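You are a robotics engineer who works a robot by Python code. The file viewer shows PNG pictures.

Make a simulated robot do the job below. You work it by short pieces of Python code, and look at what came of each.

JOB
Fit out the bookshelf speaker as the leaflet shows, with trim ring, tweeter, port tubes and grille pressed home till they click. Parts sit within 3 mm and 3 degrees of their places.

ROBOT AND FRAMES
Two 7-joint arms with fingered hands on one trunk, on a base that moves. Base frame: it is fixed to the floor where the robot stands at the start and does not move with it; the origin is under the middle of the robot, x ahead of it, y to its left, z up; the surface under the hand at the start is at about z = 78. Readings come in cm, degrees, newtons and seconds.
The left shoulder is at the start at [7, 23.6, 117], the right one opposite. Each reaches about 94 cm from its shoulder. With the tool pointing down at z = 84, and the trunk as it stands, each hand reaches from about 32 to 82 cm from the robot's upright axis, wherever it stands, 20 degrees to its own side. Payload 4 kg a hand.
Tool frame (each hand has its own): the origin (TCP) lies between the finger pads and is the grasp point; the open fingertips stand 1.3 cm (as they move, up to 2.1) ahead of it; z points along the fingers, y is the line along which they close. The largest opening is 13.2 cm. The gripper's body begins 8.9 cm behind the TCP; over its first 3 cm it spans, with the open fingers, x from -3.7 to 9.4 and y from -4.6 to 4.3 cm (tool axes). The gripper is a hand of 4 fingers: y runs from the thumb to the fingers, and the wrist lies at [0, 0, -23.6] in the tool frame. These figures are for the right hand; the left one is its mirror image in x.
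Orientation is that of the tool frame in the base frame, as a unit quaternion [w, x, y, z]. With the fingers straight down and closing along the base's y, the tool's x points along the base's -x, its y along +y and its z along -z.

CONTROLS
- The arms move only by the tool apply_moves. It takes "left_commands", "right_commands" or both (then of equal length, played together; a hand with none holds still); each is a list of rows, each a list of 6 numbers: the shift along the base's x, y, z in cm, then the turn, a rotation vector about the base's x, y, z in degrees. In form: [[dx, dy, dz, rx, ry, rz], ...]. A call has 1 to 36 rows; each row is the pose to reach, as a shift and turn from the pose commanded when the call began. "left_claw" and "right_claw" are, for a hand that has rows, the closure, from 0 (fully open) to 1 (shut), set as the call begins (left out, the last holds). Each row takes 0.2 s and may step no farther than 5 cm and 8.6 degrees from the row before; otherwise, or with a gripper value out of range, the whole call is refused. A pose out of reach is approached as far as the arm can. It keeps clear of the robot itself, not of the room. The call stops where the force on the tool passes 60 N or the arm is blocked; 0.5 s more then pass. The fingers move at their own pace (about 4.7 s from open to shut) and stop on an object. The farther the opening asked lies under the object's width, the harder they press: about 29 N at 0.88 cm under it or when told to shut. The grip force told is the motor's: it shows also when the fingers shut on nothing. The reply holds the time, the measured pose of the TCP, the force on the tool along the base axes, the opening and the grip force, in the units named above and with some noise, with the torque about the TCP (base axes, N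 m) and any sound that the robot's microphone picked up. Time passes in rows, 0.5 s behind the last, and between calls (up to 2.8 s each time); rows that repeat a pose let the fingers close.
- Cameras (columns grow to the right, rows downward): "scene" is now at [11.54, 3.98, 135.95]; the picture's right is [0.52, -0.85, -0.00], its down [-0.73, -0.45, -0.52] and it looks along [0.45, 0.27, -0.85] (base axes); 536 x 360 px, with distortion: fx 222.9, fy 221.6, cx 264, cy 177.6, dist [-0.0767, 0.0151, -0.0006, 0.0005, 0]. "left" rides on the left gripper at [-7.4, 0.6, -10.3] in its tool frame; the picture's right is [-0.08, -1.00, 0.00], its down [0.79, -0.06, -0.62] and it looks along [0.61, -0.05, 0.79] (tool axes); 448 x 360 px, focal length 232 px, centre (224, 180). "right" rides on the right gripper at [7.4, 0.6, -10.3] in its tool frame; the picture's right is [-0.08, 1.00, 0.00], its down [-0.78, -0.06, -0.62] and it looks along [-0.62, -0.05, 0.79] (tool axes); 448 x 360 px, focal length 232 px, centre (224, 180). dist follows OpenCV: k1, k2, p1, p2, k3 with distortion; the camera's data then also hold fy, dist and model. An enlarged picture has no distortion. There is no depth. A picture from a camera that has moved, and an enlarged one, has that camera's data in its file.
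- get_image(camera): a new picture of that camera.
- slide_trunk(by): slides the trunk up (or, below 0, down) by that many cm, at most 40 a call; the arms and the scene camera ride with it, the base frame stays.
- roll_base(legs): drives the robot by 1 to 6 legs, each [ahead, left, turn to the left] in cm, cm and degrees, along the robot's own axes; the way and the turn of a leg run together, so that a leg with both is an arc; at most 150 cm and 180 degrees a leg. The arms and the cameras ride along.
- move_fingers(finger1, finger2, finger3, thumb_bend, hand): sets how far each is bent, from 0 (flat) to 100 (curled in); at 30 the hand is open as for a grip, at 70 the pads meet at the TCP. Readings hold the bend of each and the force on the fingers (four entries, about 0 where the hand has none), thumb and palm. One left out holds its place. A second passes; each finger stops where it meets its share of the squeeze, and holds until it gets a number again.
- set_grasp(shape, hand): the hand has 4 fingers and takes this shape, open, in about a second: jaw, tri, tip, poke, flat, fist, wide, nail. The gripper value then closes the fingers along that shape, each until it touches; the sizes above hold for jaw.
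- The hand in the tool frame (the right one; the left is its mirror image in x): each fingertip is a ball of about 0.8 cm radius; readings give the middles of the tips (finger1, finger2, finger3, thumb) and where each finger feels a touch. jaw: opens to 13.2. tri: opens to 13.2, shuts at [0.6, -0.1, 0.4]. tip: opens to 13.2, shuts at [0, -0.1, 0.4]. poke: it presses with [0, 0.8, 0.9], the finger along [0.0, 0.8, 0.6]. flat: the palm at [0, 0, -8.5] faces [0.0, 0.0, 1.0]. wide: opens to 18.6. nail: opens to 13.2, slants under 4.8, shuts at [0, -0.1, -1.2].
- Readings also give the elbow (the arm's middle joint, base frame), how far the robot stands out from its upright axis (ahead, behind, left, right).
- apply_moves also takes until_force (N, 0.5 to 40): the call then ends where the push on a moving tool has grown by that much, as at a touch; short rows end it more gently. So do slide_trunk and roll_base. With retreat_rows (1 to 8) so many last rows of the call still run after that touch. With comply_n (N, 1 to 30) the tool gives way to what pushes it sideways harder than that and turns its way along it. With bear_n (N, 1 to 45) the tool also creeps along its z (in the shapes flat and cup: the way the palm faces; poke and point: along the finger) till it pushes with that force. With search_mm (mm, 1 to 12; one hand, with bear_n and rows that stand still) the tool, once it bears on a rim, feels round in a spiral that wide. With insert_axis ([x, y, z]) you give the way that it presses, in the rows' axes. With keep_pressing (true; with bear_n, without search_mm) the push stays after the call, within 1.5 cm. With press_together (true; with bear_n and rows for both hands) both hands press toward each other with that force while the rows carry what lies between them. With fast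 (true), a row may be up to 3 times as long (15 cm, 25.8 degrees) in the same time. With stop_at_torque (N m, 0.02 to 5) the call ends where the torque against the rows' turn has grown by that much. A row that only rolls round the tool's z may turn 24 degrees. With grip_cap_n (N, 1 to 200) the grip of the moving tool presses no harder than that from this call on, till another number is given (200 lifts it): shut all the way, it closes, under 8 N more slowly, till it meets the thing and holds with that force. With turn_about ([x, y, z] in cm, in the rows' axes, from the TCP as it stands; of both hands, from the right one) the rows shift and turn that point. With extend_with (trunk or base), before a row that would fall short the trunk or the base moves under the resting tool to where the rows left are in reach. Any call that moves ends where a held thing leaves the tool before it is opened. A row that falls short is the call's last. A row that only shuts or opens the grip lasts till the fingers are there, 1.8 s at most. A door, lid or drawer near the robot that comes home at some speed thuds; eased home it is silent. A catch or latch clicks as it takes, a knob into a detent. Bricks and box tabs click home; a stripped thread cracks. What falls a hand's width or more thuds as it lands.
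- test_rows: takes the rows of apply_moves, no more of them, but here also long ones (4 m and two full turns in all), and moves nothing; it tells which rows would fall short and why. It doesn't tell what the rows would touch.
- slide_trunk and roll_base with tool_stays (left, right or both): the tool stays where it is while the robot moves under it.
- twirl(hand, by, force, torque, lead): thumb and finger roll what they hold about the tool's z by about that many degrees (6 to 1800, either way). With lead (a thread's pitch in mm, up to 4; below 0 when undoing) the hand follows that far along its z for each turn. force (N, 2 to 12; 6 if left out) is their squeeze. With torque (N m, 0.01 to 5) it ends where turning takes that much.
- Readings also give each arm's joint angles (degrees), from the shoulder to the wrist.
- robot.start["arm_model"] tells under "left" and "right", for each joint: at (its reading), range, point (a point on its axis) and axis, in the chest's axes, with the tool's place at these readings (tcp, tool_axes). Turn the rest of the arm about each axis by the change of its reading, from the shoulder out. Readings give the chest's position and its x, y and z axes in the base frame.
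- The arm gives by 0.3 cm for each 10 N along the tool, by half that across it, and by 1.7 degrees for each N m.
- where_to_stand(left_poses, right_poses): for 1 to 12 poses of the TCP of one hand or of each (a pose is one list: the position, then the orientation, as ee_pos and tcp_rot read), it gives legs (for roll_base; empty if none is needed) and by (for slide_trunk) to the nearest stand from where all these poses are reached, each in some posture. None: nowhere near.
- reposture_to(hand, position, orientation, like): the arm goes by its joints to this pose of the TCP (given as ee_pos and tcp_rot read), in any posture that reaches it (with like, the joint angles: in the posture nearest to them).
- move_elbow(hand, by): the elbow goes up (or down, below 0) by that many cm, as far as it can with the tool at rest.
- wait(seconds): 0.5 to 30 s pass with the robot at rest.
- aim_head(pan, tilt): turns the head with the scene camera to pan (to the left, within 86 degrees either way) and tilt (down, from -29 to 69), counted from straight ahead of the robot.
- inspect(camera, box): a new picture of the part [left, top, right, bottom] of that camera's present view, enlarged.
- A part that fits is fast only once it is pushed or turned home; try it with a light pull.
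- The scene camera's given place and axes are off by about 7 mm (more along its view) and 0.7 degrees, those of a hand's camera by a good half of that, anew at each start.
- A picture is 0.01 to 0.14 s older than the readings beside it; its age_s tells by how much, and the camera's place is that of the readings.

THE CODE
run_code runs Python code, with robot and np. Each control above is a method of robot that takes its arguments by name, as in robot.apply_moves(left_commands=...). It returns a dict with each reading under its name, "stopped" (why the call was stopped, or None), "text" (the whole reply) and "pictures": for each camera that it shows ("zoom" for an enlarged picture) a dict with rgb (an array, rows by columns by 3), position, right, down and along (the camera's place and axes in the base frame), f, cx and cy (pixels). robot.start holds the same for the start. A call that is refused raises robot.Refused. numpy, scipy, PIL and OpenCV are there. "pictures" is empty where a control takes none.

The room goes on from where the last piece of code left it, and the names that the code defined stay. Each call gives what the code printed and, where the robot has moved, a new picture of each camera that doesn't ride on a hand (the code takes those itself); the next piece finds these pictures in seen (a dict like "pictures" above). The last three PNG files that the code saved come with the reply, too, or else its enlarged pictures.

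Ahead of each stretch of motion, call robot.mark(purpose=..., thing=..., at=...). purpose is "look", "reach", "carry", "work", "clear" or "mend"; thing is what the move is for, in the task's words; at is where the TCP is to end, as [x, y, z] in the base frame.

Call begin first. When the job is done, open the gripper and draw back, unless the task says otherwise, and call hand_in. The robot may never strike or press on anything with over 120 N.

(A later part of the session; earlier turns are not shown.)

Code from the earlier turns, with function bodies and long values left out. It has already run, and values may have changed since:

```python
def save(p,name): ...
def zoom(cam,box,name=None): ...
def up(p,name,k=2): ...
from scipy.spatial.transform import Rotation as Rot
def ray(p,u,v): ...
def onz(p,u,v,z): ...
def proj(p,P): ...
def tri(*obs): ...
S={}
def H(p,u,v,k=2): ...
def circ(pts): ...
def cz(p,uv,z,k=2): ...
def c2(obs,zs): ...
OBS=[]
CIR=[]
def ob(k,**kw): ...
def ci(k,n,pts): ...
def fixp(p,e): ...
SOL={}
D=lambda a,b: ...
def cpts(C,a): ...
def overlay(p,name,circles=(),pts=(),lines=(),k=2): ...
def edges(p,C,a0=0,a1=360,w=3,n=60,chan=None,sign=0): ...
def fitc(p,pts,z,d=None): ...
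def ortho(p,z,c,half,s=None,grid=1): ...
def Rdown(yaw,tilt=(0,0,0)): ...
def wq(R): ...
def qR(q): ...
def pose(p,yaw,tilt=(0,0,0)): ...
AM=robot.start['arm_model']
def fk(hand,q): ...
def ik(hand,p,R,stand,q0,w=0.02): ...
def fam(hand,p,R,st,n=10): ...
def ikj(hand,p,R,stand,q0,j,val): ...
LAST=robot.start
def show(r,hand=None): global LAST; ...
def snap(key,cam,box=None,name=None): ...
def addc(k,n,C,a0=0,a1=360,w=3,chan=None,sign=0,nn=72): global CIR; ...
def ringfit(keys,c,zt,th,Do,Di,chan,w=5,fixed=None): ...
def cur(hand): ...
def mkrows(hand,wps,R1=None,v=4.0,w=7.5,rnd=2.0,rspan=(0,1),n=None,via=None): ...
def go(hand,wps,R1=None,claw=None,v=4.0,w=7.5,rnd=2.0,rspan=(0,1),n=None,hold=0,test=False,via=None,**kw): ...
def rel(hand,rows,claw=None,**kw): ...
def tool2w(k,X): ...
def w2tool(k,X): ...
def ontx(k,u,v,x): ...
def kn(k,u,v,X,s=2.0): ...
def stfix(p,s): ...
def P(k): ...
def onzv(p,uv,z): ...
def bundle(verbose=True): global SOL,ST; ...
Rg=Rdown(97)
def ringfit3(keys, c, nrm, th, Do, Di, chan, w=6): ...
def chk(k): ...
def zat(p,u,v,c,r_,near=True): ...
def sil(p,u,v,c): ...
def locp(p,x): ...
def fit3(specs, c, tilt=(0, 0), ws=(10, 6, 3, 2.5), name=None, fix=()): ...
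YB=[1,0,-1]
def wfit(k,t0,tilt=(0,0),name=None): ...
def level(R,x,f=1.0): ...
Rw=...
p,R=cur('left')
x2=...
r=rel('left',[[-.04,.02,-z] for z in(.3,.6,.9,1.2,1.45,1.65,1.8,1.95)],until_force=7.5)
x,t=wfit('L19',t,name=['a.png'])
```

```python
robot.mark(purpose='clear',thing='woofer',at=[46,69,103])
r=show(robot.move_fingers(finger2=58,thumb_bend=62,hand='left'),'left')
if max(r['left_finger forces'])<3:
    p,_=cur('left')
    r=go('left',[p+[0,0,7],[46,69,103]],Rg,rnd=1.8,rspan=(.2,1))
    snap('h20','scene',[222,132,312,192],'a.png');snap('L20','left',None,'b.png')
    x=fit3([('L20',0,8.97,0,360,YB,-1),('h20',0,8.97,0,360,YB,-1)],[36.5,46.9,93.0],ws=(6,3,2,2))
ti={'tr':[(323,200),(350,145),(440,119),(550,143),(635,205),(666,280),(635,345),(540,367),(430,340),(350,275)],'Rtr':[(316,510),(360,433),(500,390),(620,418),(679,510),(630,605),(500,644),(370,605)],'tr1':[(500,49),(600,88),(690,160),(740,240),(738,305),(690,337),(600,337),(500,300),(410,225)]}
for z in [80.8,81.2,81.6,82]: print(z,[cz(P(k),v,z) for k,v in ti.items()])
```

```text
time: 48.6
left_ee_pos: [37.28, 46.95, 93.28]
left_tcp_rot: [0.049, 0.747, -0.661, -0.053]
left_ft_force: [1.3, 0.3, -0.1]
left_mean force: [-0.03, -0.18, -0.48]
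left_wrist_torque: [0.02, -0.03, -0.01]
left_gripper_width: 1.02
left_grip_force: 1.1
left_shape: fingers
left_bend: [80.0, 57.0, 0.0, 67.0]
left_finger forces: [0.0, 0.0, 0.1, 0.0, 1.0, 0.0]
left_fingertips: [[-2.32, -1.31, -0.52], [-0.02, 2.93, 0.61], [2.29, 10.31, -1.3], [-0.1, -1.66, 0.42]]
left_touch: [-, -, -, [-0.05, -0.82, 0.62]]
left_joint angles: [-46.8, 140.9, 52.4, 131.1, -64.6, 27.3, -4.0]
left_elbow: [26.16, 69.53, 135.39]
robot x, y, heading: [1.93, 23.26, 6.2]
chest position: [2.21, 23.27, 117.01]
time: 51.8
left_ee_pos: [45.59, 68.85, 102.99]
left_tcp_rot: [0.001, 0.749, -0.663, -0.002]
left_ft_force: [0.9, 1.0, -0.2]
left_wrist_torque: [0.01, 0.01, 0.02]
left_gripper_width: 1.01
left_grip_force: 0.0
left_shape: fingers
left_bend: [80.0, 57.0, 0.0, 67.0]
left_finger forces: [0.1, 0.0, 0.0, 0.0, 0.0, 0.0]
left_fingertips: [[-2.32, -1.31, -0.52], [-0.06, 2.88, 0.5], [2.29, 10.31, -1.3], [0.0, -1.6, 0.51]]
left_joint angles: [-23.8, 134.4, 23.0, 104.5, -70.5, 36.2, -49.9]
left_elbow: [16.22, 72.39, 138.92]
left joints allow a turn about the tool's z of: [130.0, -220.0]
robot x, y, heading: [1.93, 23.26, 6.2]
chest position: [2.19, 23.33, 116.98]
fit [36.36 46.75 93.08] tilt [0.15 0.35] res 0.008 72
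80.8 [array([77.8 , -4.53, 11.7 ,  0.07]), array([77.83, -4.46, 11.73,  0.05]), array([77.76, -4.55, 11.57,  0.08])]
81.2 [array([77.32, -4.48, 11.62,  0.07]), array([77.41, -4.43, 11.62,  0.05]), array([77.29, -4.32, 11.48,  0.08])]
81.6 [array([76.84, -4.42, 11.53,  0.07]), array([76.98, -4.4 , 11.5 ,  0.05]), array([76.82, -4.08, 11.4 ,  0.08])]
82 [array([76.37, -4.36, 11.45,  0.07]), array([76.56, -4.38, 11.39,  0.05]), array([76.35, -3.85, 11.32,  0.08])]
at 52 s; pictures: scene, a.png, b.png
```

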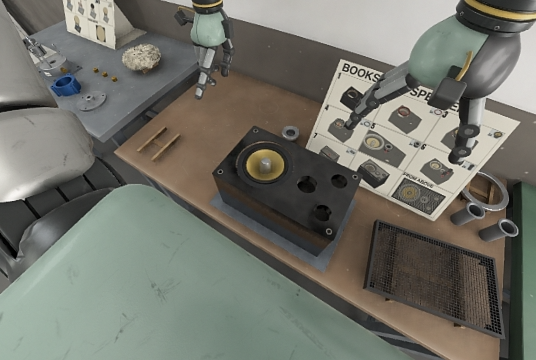

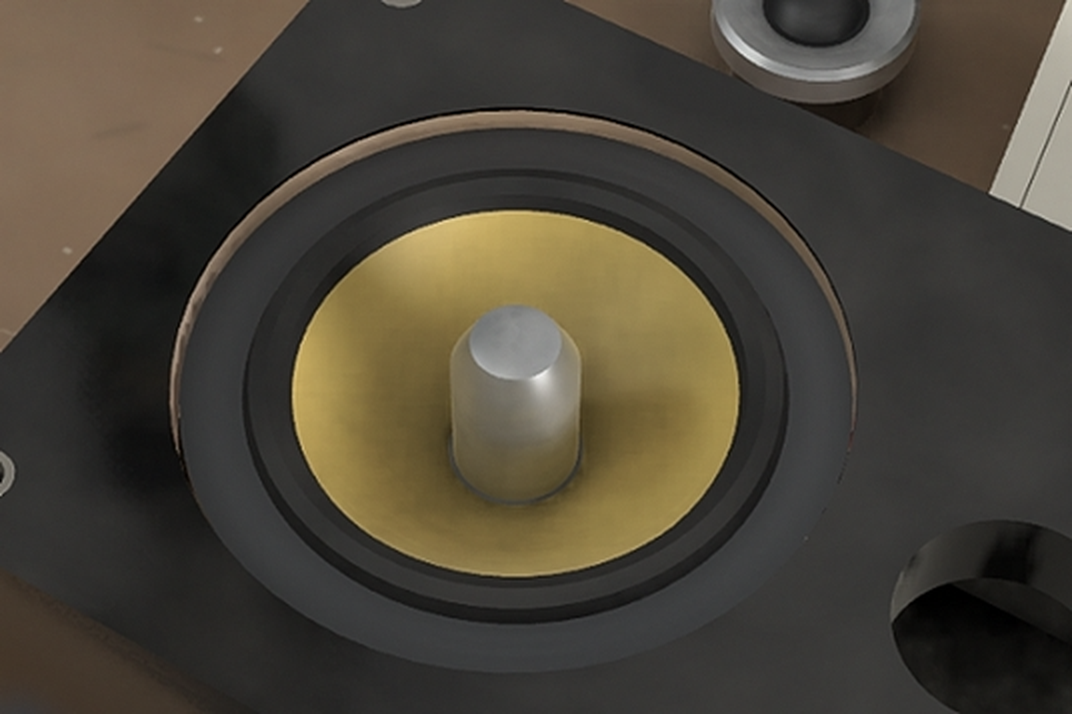

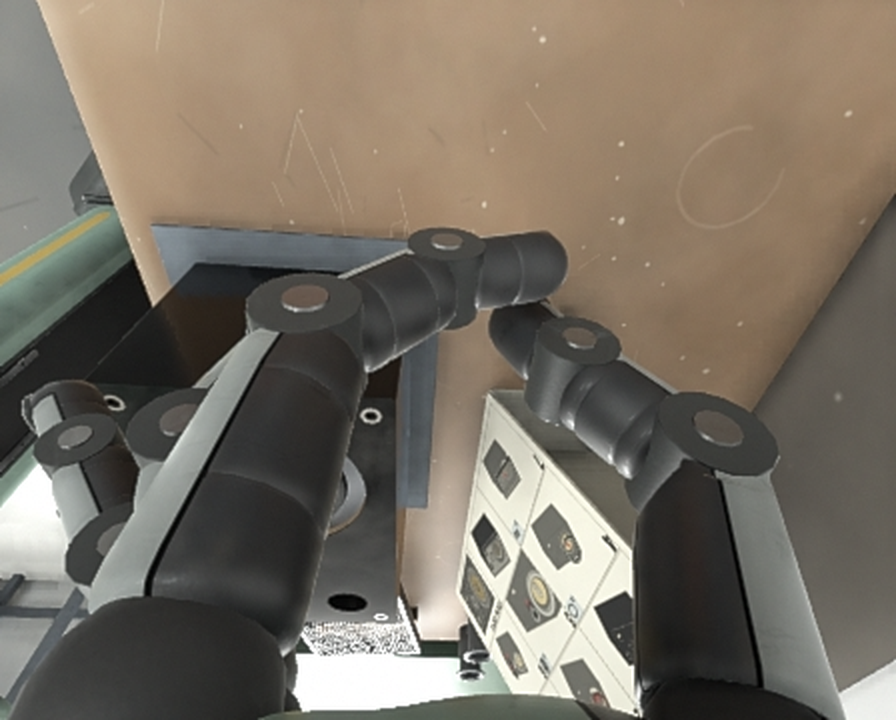

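```python
Rt=Rdown(130)
go('right',[[58,-6,110],[77,-6.5,100],[77.7,-4.5,92]],Rt,via=1,test=True)
go('right',[[58,-6,110],[77,-6.5,100],[77.7,-4.5,92],[77.7,-4.5,80.3]],Rt,via=1,rspan=(0,.7),test=True)
for st_ in [(1.93,23.26,6.2,0)]:
    for pz in [[77.7,-4.5,80.3],[36.47,46.9,94],[36.47,46.9,102]]:
        print(ik('right',pz,Rt,st_,[100,10,-120,50,-60,30,-50]))
```

```text
right hand would fall short: row 17, 18, 19, 20, 21, 22 (row 17: joint 3, 5 at its end (1 is at the shoulder); short by 2.1 cm and 4.0 degrees; another posture of the arm reaches the last pose; with extend_with the robot looks for a place from which the rows are in reach)
right fingertips at the last pose, as now bent (base frame): [[73.4, -11.2, 91.5], [71.9, -9.4, 91.5], [70.4, -7.6, 91.5], [83.3, 0.2, 91.6]]
right hand would fall short: row 21, 22, 23, 24, 25, 26, 27, 28, 29, 30, 31 (row 21: joint 3, 5 at its end (1 is at the shoulder); short by 2.9 cm and 2.0 degrees; another posture of the arm reaches the last pose; with extend_with the robot looks for a place from which the rows are in reach)
right fingertips at the last pose, as now bent (base frame): [[73.4, -11.2, 79.8], [71.9, -9.4, 79.8], [70.4, -7.6, 79.8], [83.3, 0.2, 79.9]]
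(array([  90.64,   11.36, -147.  ,   21.97,  -60.07,   50.98,  -98.65]), np.float64(0.5691215295370152), array([ 46.26,  -0.98, 114.85]))
(array([ 124.62,  -21.3 , -106.7 ,   88.03,  -60.3 ,   33.11,  -10.47]), np.float64(0.008212832988029444), array([ 35.86,  18.57, 134.13]))
(array([ 136.24,  -19.54, -105.37,   86.52,  -58.18,   44.96,  -10.67]), np.float64(0.007860936250599236), array([ 32.26,  17.22, 139.43]))
at 52 s; pictures: scene
```

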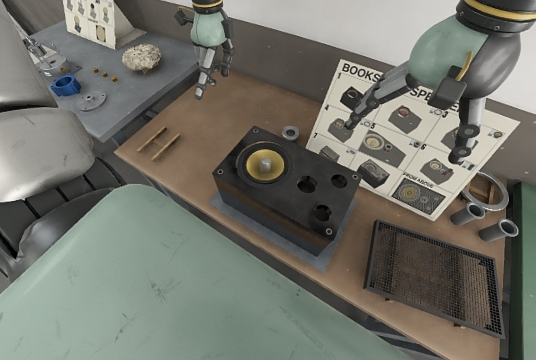

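```python
qL=np.array(LAST['left_joint angles']);qR_=np.array([120,10,-115,90,-62,30,0.])
TW0=[59.5,55.0,81.5]
tasks=[('right',[77.7,-4.5,80.3],130),('right',[36.47,46.9,94],97),('left',TW0,97),('left',[37.8,35.9,94.5],97),('right',[34,29.5,94.5],97),('right',[42.9,1.1,81],107)]
for st_ in [(8,23,6),(8,27,6),(8,25,10),(8,22,14),(9,19,18),(7,27,9),(7,30,3),(10,16,22)]:
    o=[]
    for h_,p_,y_ in tasks:
        q,e,el=ik(h_,p_,Rdown(y_),st_,qL if h_=='left' else qR_);rg=np.array(AM[h_]['range']);m=np.minimum(q-rg[:,0],rg[:,1]-q)
        o.append('e%.1f m%.0f(j%d)'%(e,m.min(),m.argmin()+1))
    print(st_,o)
for z in [81,81.5,82]: print(z,cz(P('tw'),[(312,460),(350,380),(420,337),(500,324),(590,347),(648,430),(600,505),(480,549),(380,530)],z),cz(P('cab1'),[(487,65),(500,38),(530,27),(565,38),(584,68),(568,92),(535,99),(503,88)],z))
print(robot.where_to_stand(left_poses=[pose(TW0,97),pose([37.8,35.9,94.5],97)],right_poses=[pose([80,-4.5,80.3],130),pose([36.47,48,94],97)])['text'])
```

```text
(8, 23, 6) ['e0.0 m16(j5)', 'e0.0 m0(j2)', 'e0.0 m1(j2)', 'e1.2 m0(j2)', 'e0.0 m12(j4)', 'e0.0 m2(j4)']
(8, 27, 6) ['e0.0 m15(j5)', 'e0.0 m6(j2)', 'e0.7 m0(j1)', 'e4.0 m0(j2)', 'e0.0 m5(j4)', 'e0.0 m2(j4)']
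(8, 25, 10) ['e0.0 m15(j5)', 'e0.0 m6(j2)', 'e2.4 m0(j1)', 'e4.0 m0(j2)', 'e0.0 m6(j4)', 'e0.3 m0(j4)']
(8, 22, 14) ['e0.0 m15(j5)', 'e0.0 m6(j2)', 'e3.8 m0(j1)', 'e3.4 m0(j2)', 'e0.0 m8(j4)', 'e1.5 m0(j4)']
(9, 19, 18) ['e0.0 m14(j5)', 'e0.0 m4(j2)', 'e4.8 m0(j1)', 'e2.8 m0(j1)', 'e0.0 m10(j4)', 'e3.1 m0(j4)']
(7, 27, 9) ['e0.0 m15(j5)', 'e0.0 m9(j2)', 'e3.1 m0(j1)', 'e5.1 m0(j2)', 'e0.0 m4(j4)', 'e0.0 m2(j4)']
(7, 30, 3) ['e0.0 m15(j3)', 'e0.0 m8(j2)', 'e0.7 m0(j1)', 'e4.9 m0(j2)', 'e0.0 m4(j4)', 'e0.0 m7(j4)']
(10, 16, 22) ['e0.0 m13(j5)', 'e0.0 m3(j2)', 'e6.0 m0(j2)', 'e2.2 m0(j2)', 'e0.0 m13(j4)', 'e4.5 m0(j4)']
81 [58.75 53.84  5.42  0.03] [58.7  53.72  5.56  0.04]
81.5 [58.32 53.38  5.37  0.03] [58.29 53.48  5.51  0.04]
82 [57.89 52.93  5.32  0.03] [57.87 53.25  5.46  0.04]
legs: [[7.5, -7.5, 0.0], [0.0, 0.0, 15.0]]
by: 0.0
at 52 s; pictures: scene
```

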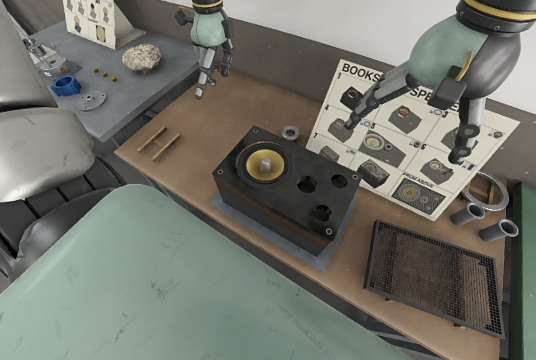

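```python
robot.mark(purpose='reach',thing='trim ring',at=[77.7,-4.5,80.4])
r=show(robot.roll_base(legs=[[6.0,2.5,0]]),'right')
go('right',[[60,-6,110],[77,-6.5,100],[77.7,-4.5,92],[77.7,-4.5,80.3]],Rt,via=1,rspan=(0,.7),test=True)
rows=mkrows('right',[[60,-6,110],[77,-6.5,100],[77.7,-4.5,92],[77.7,-4.5,80.3]],Rt,via=1,rspan=(0,.7),n=16)
p,_=cur('right')
for q_ in [[77.7,-4.5,90],[60,-5,100],[48,5,100],[36.5,46.9,100],[36.5,46.9,94]]: rows.append(list(np.array(q_)-p)+rows[-1][3:])
print(robot.test_rows(right_commands=[[float(a) for a in r_] for r_ in rows])['text'])
```

```text
time: 53.4
right_ee_pos: [48.34, 29.1, 112.88]
right_tcp_rot: [-0.001, -0.053, 0.999, 0.0]
right_ft_force: [0.3, -0.1, 0.6]
right_wrist_torque: [0.0, -0.02, -0.01]
right_gripper_width: 13.21
right_grip_force: 0.1
right_shape: jaw
right_bend: [30.0, 30.0, 30.0, 30.0]
right_finger forces: [0.0, 0.1, 0.1, 0.1, 0.1, 0.0]
right_fingertips: [[2.31, 7.37, 0.53], [-0.01, 7.46, 0.49], [-2.28, 7.36, 0.49], [0.03, -7.5, 0.44]]
right_joint angles: [137.6, 14.7, -96.7, 104.5, -83.8, 45.8, 89.7]
right_elbow: [40.78, 0.24, 142.24]
robot x, y, heading: [7.4, 25.9, 6.2]
chest position: [7.58, 26.51, 116.96]
every row is in reach
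right fingertips at the last pose, as now bent (base frame): [[73.4, -11.1, 80.0], [71.9, -9.4, 80.0], [70.4, -7.6, 80.0], [83.3, 0.2, 80.1]]
every row is in reach
right fingertips at the last pose, as now bent (base frame): [[32.2, 40.3, 93.7], [30.7, 42.0, 93.7], [29.2, 43.8, 93.7], [42.1, 51.6, 93.8]]
at 53 s; pictures: scene
```

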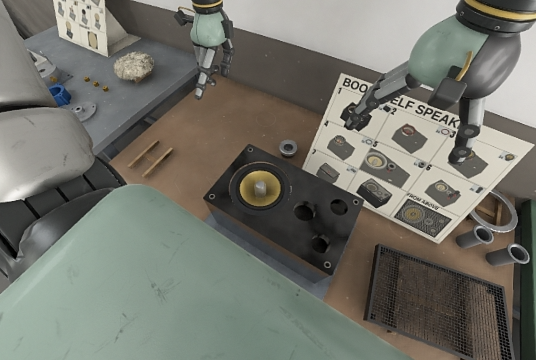

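```python
snap('R21','right');snap('cab21','scene',[195,135,375,275])
r=robot.set_grasp(shape='wide',hand='right');LAST=r
r=go('right',[[60,-6,110],[77,-6.5,100],[77.7,-4.5,90]],Rt,via=1,rspan=(0,.85),claw=1-17.2/18.6)
snap('R22','right',None,'a.png');snap('tr22','scene',[420,150,536,260],'b.png')
overlay(P('cab21'),'c.png',circles=[SOL['cW']],pts=[SOL[n] for n in['cFL','cFR','cNL','cNR']])
```

```text
time: 60.6
right_ee_pos: [77.8, -4.62, 90.17]
right_tcp_rot: [0.001, 0.907, -0.422, -0.001]
right_ft_force: [0.0, -0.1, 0.2]
right_wrist_torque: [0.0, -0.01, 0.04]
right_gripper_width: 17.12
right_grip_force: 0.1
right_shape: wide
right_bend: [11.0, 11.0, 11.0, 0.0]
right_finger forces: [0.0, 0.0, 0.1, 0.0, 0.0, 0.0]
right_fingertips: [[2.22, 9.37, -0.81], [0.03, 9.4, -0.72], [-2.28, 9.44, -0.74], [0.0, -9.54, -0.97]]
right_joint angles: [111.3, 28.7, -135.8, 55.8, -70.4, 34.7, -98.2]
right_elbow: [48.37, -7.96, 126.41]
right joints allow a turn about the tool's z of: [280.0, -80.0]
robot x, y, heading: [7.37, 25.89, 6.2]
chest position: [7.77, 26.26, 117.02]
at 61 s; pictures: scene, a.png, b.png, c.png
```

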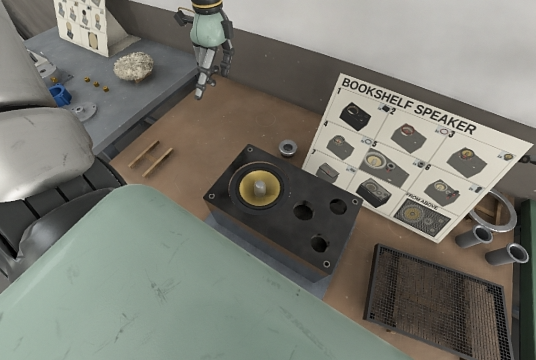

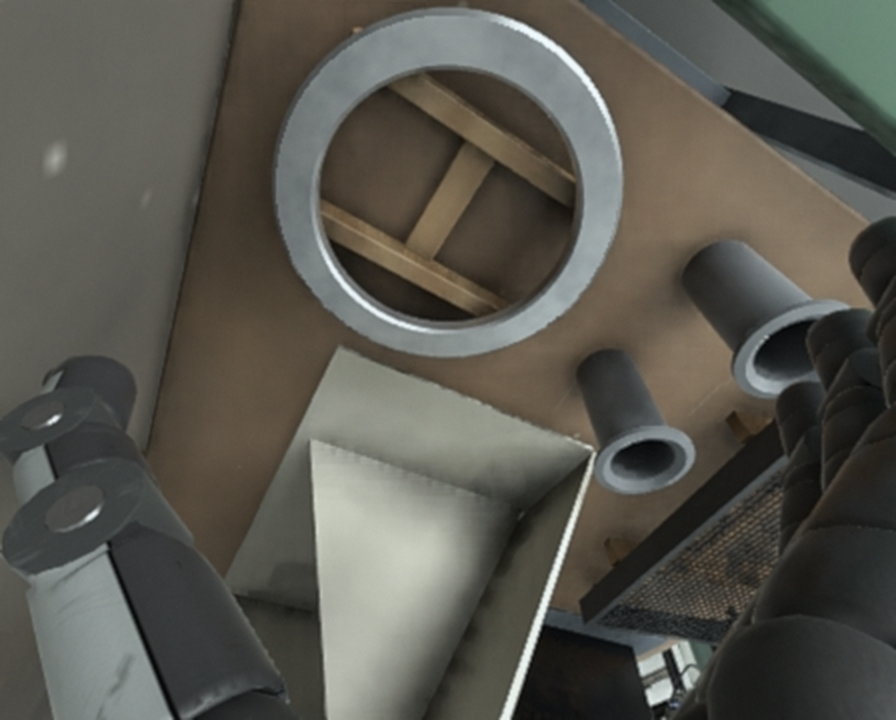

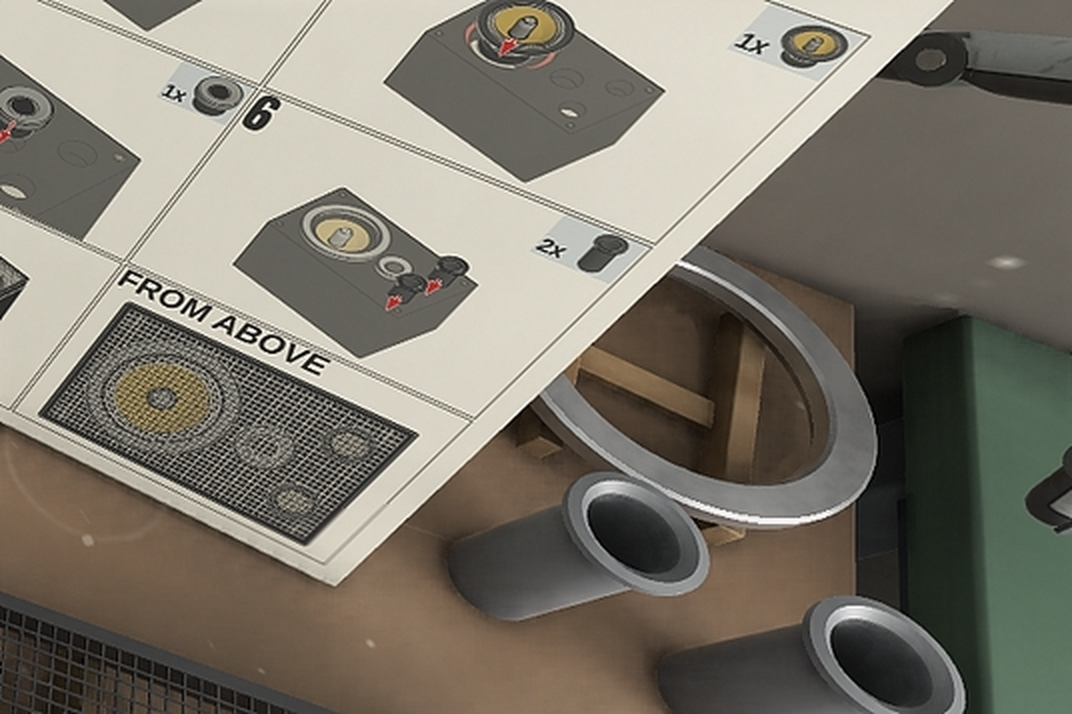

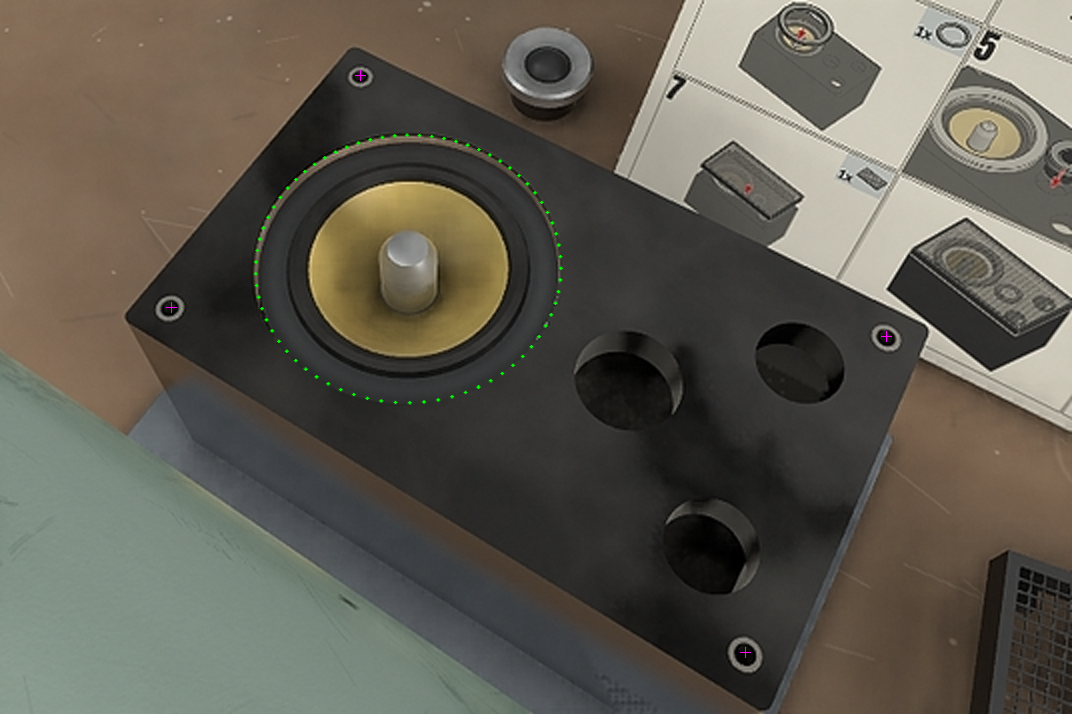

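```python
snap('R22z','right',[120,0,350,185],'a.png');snap('R22p','right',[280,110,448,260],'b.png')
ob('cab21',cNL=(170,309),cNR=(745,655),cFL=(360,77),cFR=(886,338))
ob('R22',xleaf=(592,447),gFR=(583,621));ob('tr22',xleaf=(337,585),tA=(88,540),tB=(371,643),tK=(854,306))
ci('R22','pL',[(594,465),(610,437),(650,425),(685,435),(695,455),(675,482),(635,494),(603,485)])
for k,v in ti.items(): ci(k,'xti',v)
ci('R22','xti',[(312,190),(335,115),(385,77),(450,65),(520,85),(570,135),(584,195),(560,272),(505,318),(440,332),(375,312),(328,260)])
SOL['xti']=np.array([77.7,-4.5,80.9,11.7])
snap('R22t','right',[0,165,100,245],'c.png')
bundle()
```

```text
res Rgr xleaf [-1.03  1.65]
  res Rtr tK [1.93 0.72]
  res R22 gFR [ 138.94 -116.1 ]
  cres R22 pL 1.62
  cres tr xti 0.84
  cres Rtr xti 0.89
  cres tr1 xti 0.96
cost 978.6 {'scene': array([ 0.34, -0.11, -0.36, -0.15, -1.01, -1.2 ]), 'left': array([-0.44,  0.28,  0.49,  0.05, -0.09,  0.16]), 'right': array([-0.39, -0.03,  0.18, -0.14,  0.15, -0.31])} {'t': 78.03, 'c': 93.31, 'g': 82.47, 'p': 85.31} [-0.   -0.03 -0.08]
cFL [43.09 55.55 93.31]
cFR [46.52 28.68 93.31]
cNL [28.17 53.54 93.31]
cNR [31.6  26.77 93.31]
gFL [46.98 18.14 82.47]
gFR [55.84 -9.96 82.47]
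gNL [30.32 12.95 82.47]
gNR [ 39.14 -15.23  82.47]
xNLb [30.31 12.95 80.27]
xleaf [59.29  4.04 78.35]
xplug [33.35 68.44 86.08]
xs1 [22.44 83.15 79.31]
xs2 [21.56 90.09 79.33]
xs3 [35.23 84.76 79.37]
cW [36.55 47.04 93.31 13.64]
pL [63.9  -1.22 85.31  4.86]
pR [64.24 -9.34 85.31  4.83]
xti [77.99 -4.07 80.78 11.66]
xwf [33.38 68.39 84.66 13.48]
at 61 s; pictures: a.png, b.png, c.png
```

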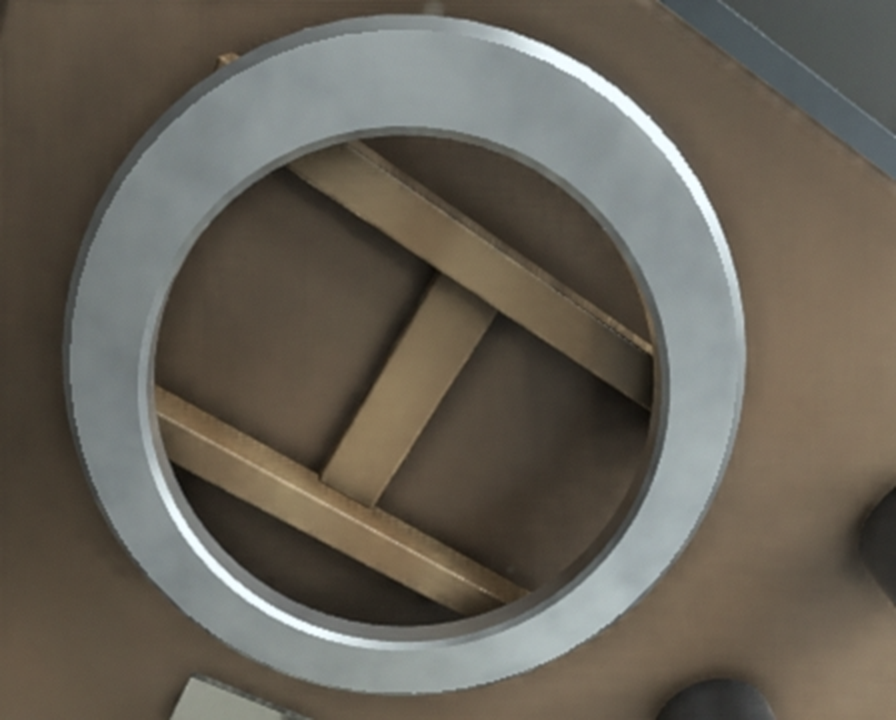

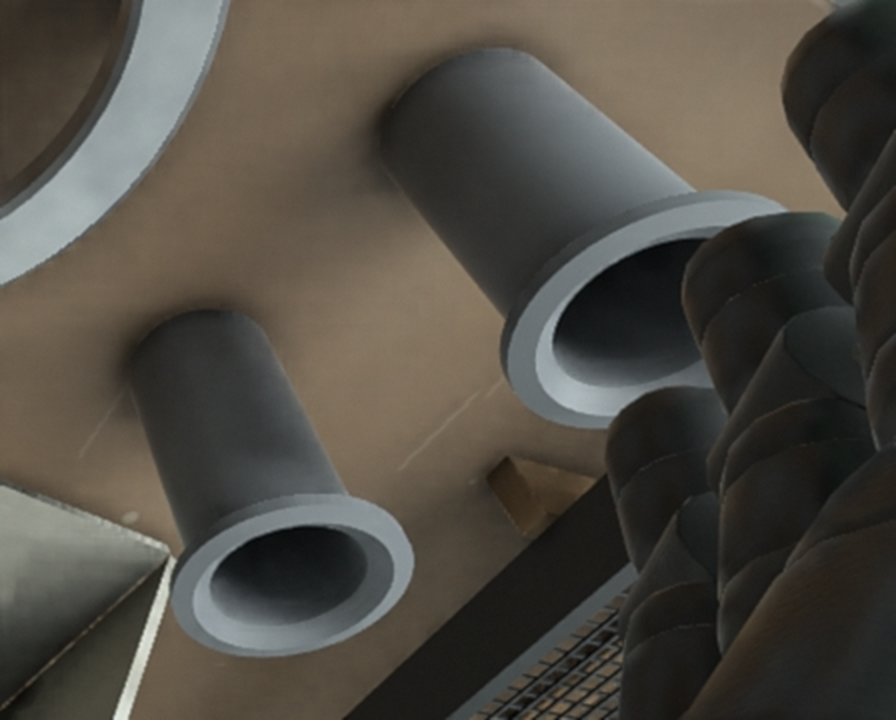

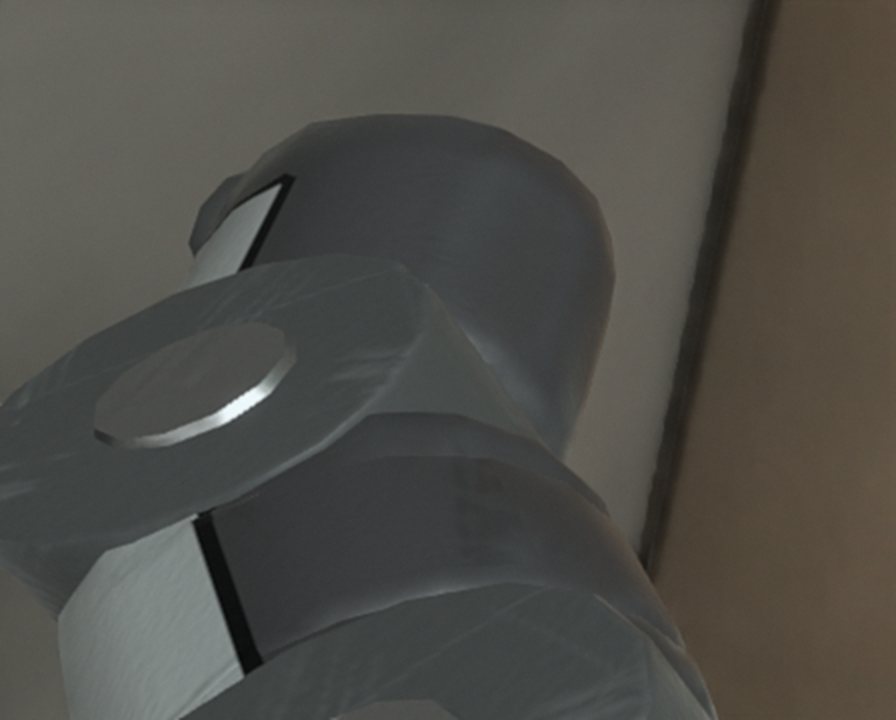

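```python
OBS[:]=[o for o in OBS if not(o[0]=='R22') and o[1]!='xleaf'];CIR[:]=[o for o in CIR if o[0]!='R22']
ob('R22',gFL=(583,621));ob('R22p',tC=(130,517))
ci('R22p','pL',[(172,600),(195,550),(250,514),(320,502),(385,517),(413,560),(385,615),(320,649),(260,657),(200,642)])
ci('R22z','xti',[(138,375),(165,255),(250,167),(330,133),(410,125),(520,148),(610,215),(660,305),(668,400),(630,520),(540,610),(410,652),(280,618),(180,525)])
for k in ['tr','Rtr','R22z']: addc(k,'xti',SOL['xti'],w=2)
addc('R22p','pL',SOL['pL'],60,250,w=2,nn=30)
ci('R22p','pL',[(195,550),(250,514),(320,502),(385,517)])
bundle()
T=SOL['xti'];p=P('R22z')
e=edges(p,np.array([T[0],T[1],T[2]-.2,15.2]),0,360,5,72,YB,1);print('outer',fitc(p,e,T[2]-.2)[0])
print('flange bottom', zat(P('tr'),520,419,T,7.6),'chamfer',zat(P('tr'),520,406,T,7.6),'| R',zat(P('Rtr'),500,331,T,7.6),zat(P('Rtr'),500,346,T,7.6),'inner bottom',zat(P('tr'),440,143,T,5.6,False),zat(P('Rtr'),500,619,T,5.6,False))
overlay(p,'a.png',circles=[T,[T[0],T[1],T[2]-.2,15.2]]);overlay(P('tr1'),'b.png',circles=[T,[T[0],T[1],T[2]-1,15.2],[T[0],T[1],T[2]-1,11.2]])
```

```text
tr xti [78.01 -4.08 80.78 11.63] 68
Rtr xti [78.01 -4.12 80.78 11.64] 65
R22z xti [77.97 -4.11 80.78 11.52] 50
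R22p pL [63.98 -1.24 85.31  4.92] 16
  res Rtr tK [1.45 0.66]
  res R22p tC [ 0.92 -1.72]
  cres tr1 xti 0.99
  cres R22p pL 1.11
  cres R22p pL 1.02
cost 129.6 {'scene': array([ 0.27, -0.1 , -0.36, -0.17, -0.98, -1.11]), 'left': array([-0.43,  0.27,  0.5 ,  0.01, -0.16,  0.23]), 'right': array([-0.46, -0.11,  0.1 , -0.21,  0.21, -0.18])} {'t': 78.07, 'c': 93.32, 'g': 82.43, 'p': 85.29} [-0.02 -0.03 -0.07]
cFL [43.05 55.54 93.32]
cFR [46.43 28.68 93.32]
cNL [28.13 53.57 93.32]
cNR [31.52 26.8  93.32]
gFL [46.88 18.17 82.43]
gFR [55.72 -9.99 82.43]
gNL [30.21 12.98 82.43]
gNR [ 39.   -15.2   82.43]
xNLb [30.2  12.99 80.29]
xplug [33.33 68.45 86.1 ]
xs1 [22.44 83.17 79.35]
xs2 [21.57 90.1  79.37]
xs3 [35.22 84.75 79.4 ]
cW [36.49 47.05 93.32 13.64]
pL [63.75 -1.21 85.29  4.83]
pR [64.08 -9.33 85.29  4.83]
xti [77.95 -4.12 80.67 11.64]
xwf [33.36 68.4  84.69 13.47]
outer [77.91 -3.95 80.47 15.17]
flange bottom 79.97 chamfer 80.61 | R 79.98 80.66 inner bottom 79.73 79.78
at 61 s; pictures: a.png, b.png
```

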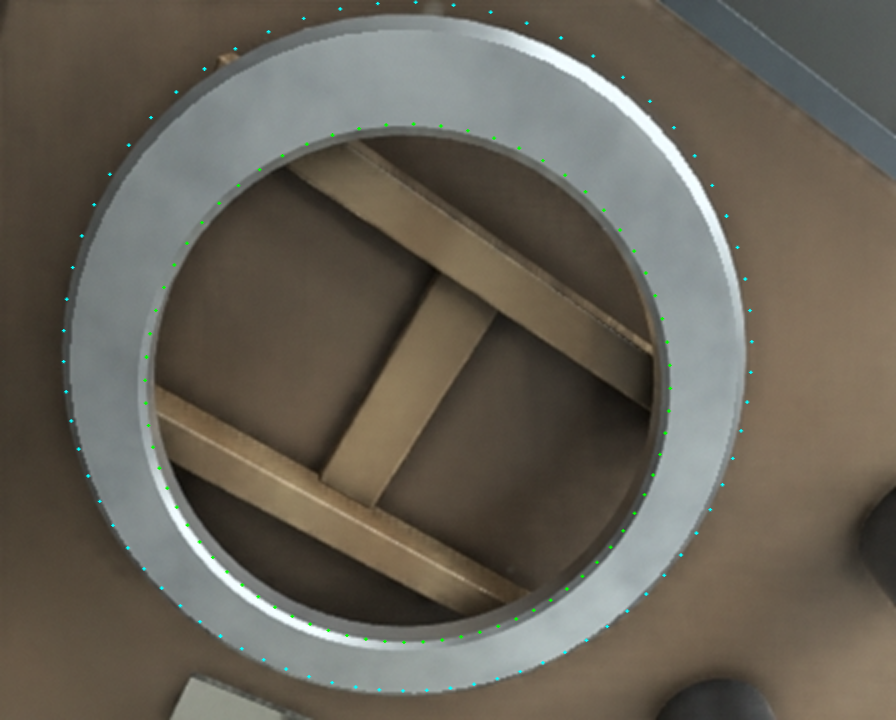

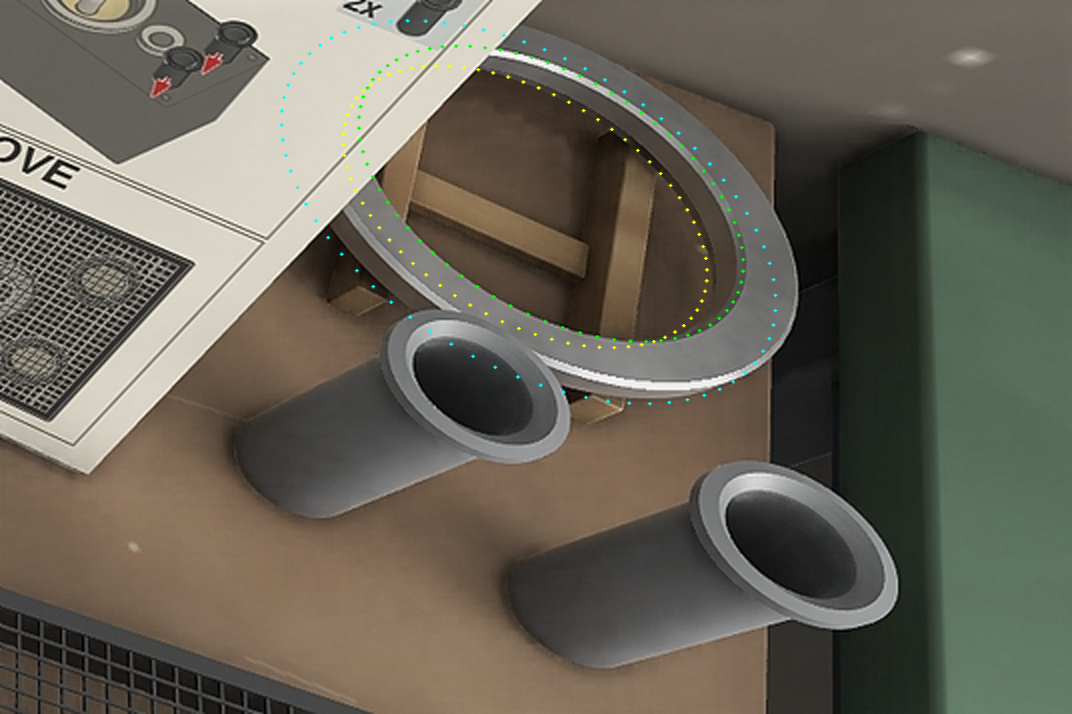

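```python
tg=np.array([T[0],T[1],80.25])-Rt.apply([0,-.05,0])
r=go('right',[tg+[0,0,6],tg],Rt,v=2,rnd=1,claw=1-16.4/18.6,until_force=5)
snap('R23','right',None,'a.png')
if not r['stopped']:
    d=tg-cur('right')[0]
    r=rel('right',[d*.6,d,d,d,d],claw=1-14.0/18.6,grip_cap_n=14)
    snap('R24','right',None,'b.png');snap('tr24','scene',[440,160,536,260],'c.png')
```

```text
time: 65.1
right_ee_pos: [77.86, -4.11, 80.33]
right_tcp_rot: [-0.003, 0.907, -0.422, 0.0]
right_ft_force: [-0.6, 0.8, 0.3]
right_wrist_torque: [0.02, -0.02, 0.0]
right_gripper_width: 16.22
right_grip_force: 0.1
right_shape: wide
right_bend: [15.0, 15.0, 15.0, 4.0]
right_finger forces: [0.1, 0.1, 0.0, 0.0, 0.1, 0.0]
right_fingertips: [[2.33, 9.0, -0.51], [0.06, 8.99, -0.5], [-2.26, 8.96, -0.43], [-0.02, -9.1, -0.63]]
right_joint angles: [98.4, 29.8, -127.7, 51.9, -66.4, 26.0, -98.6]
right_elbow: [49.55, -7.88, 119.87]
right joints allow a turn about the tool's z of: [280.0, -80.0]
robot x, y, heading: [7.37, 25.89, 6.2]
chest position: [7.78, 26.26, 117.0]
time: 66.8
right_ee_pos: [77.85, -4.13, 80.33]
right_tcp_rot: [-0.003, 0.906, -0.423, 0.0]
right_ft_force: [-0.3, -1.1, 3.6]
right_mean force: [-0.31, -0.79, 3.16]
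right_wrist_torque: [0.02, -0.03, -0.01]
right_gripper_width: 14.38
right_grip_force: 12.9
right_shape: wide
right_bend: [27.0, 24.0, 26.0, 23.0]
right_finger forces: [2.9, 5.9, 3.6, 0.0, 11.8, 0.0]
right_fingertips: [[2.38, 7.83, 0.31], [0.05, 8.11, 0.1], [-2.27, 7.79, 0.29], [-0.02, -8.15, 0.04]]
right_touch: [[2.05, 7.07, -0.47], [0.03, 7.34, -0.44], [-2.09, 7.07, -0.46], [0.0, -7.45, -0.34]]
right_joint angles: [98.4, 29.8, -127.7, 51.9, -66.3, 26.0, -98.6]
right_elbow: [49.58, -8.36, 119.72]
right joints allow a turn about the tool's z of: [280.0, -80.0]
robot x, y, heading: [7.37, 25.89, 6.2]
chest position: [7.73, 26.27, 117.0]
at 67 s; pictures: scene, a.png, b.png, c.png
```

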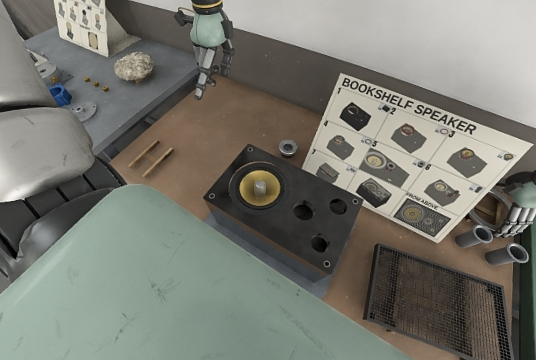

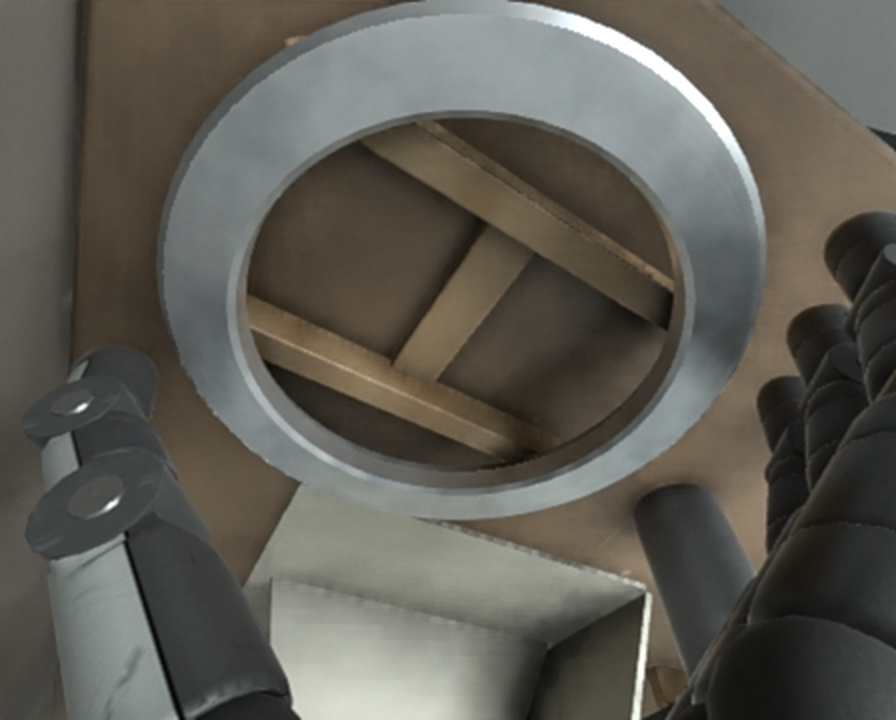

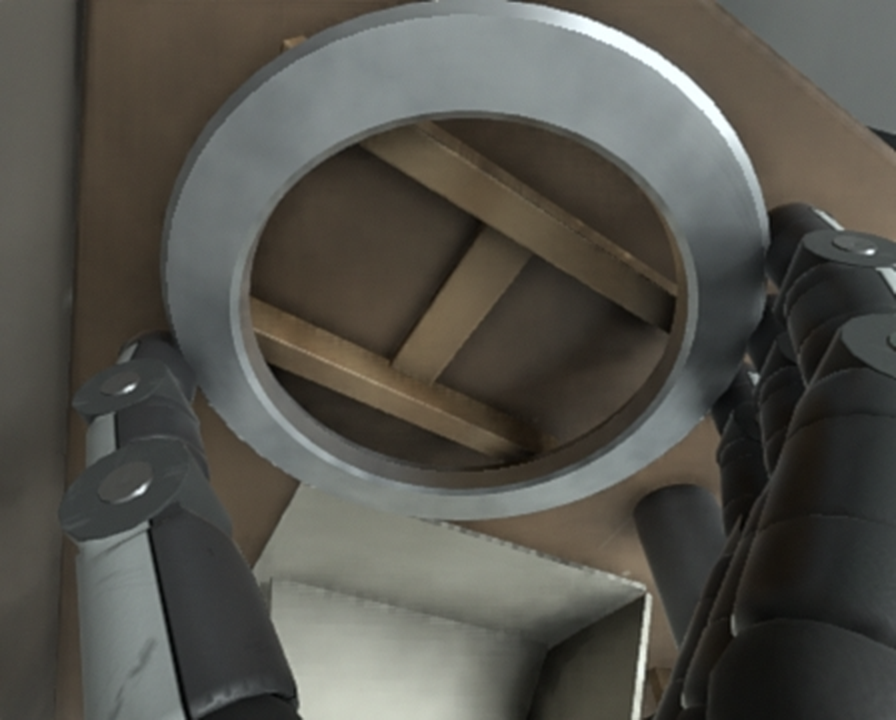

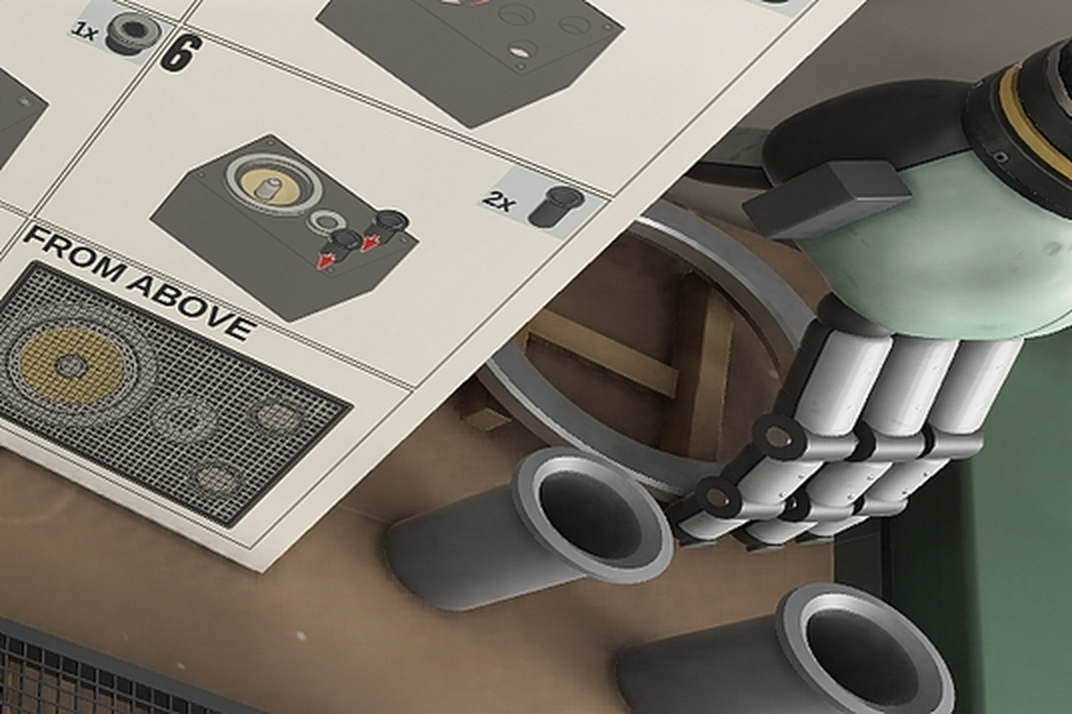

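```python
def tfit(k,t0,tilt=(0,0),name=None,new=True):
    if new: snap(k,'right',[70,0,400,265])
    az=np.degrees(np.arctan2(*S[k]['tcp'][1].apply([-1,0,0])[1::-1]))
    x=fit3([(k,0,11.6,0,360,None,1),(k,0,14.65,az-60,az+60,None,-1)],tool2w(k,t0),tilt,name=name,ws=(4,3,2,2));t=w2tool(k,x[:3]);print('in tool',t);return x,t
x,t=tfit('R24z',[0,0,-.45],name=['c.png'])
robot.mark(purpose='carry',thing='trim ring',at=[36.5,47,94.3])
p,_=cur('right');r=go('right',[p+[0,0,3],p+[0,-1.5,9]],v=2.5,rnd=1)
x,t2=tfit('R25',t)
if np.abs(t2-t).max()<.45 and r['right_finger forces'][4]>7:
    tg=np.array([36.48,46.97,96.8])-Rt.apply(t2)
    r=go('right',[[73,-8,95],[52,-4,99],[tg[0],tg[1]-1,99.3],tg],Rt,v=3.8,rnd=2.5)
    x,t=tfit('R26',t2,name=['a.png']);snap('h26','scene',[205,135,315,225],'b.png')
```

```text
fit [77.79 -4.09 80.6 ] tilt [ 1.1  -0.27] res 0.018 71
in tool [-0.07  0.01 -0.27]
time: 68.3
right_ee_pos: [77.79, -5.66, 89.26]
right_tcp_rot: [-0.003, 0.907, -0.422, 0.0]
right_ft_force: [0.1, 0.1, -0.3]
right_wrist_torque: [-0.01, -0.01, -0.01]
right_gripper_width: 14.32
right_grip_force: 11.3
right_shape: wide
right_bend: [27.0, 24.0, 27.0, 24.0]
right_finger forces: [2.1, 5.0, 2.7, 0.1, 9.8, 0.0]
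right_fingertips: [[2.36, 7.7, 0.3], [-0.07, 8.09, 0.2], [-2.27, 7.79, 0.29], [-0.02, -8.15, 0.04]]
right_touch: [[2.1, 7.02, -0.45], [-0.01, 7.28, -0.42], [-2.12, 7.12, -0.48], [0.0, -7.48, -0.46]]
right_joint angles: [107.8, 31.0, -129.0, 52.9, -74.6, 29.9, -103.0]
right_elbow: [48.32, -8.87, 124.71]
right joints allow a turn about the tool's z of: [280.0, -80.0]
robot x, y, heading: [7.37, 25.89, 6.2]
chest position: [7.78, 26.26, 117.0]
fit [77.84 -5.62 89.53] tilt [ 1.64 -0.32] res 0.019 71
in tool [ 0.01 -0.07 -0.27]
time: 74.6
right_ee_pos: [36.24, 46.89, 96.48]
right_tcp_rot: [0.002, 0.905, -0.425, 0.001]
right_ft_force: [0.3, 0.1, -0.9]
right_wrist_torque: [0.02, -0.03, 0.02]
right_gripper_width: 14.27
right_grip_force: 9.4
right_shape: wide
right_bend: [27.0, 24.0, 26.0, 22.0]
right_finger forces: [1.4, 4.5, 1.5, 0.1, 7.3, 0.0]
right_fingertips: [[2.36, 7.7, 0.3], [0.04, 8.03, 0.27], [-2.27, 7.79, 0.29], [-0.05, -8.28, 0.02]]
right_touch: [[2.18, 6.87, -0.38], [-0.02, 7.3, -0.44], [-2.14, 7.06, -0.37], [0.0, -7.5, -0.42]]
right_joint angles: [130.0, -16.8, -100.0, 101.7, -59.2, 32.6, 0.4]
right_elbow: [40.45, 19.24, 137.42]
right joints allow a turn about the tool's z of: [180.0, -10.0]
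robot x, y, heading: [7.37, 25.89, 6.2]
chest position: [7.63, 26.4, 117.03]
fit [36.27 47.19 96.88] tilt [-0.24 -0.55] res 0.023 74
in tool [-0.21 -0.21 -0.4 ]
at 75 s; pictures: scene, c.png, a.png, b.png
```

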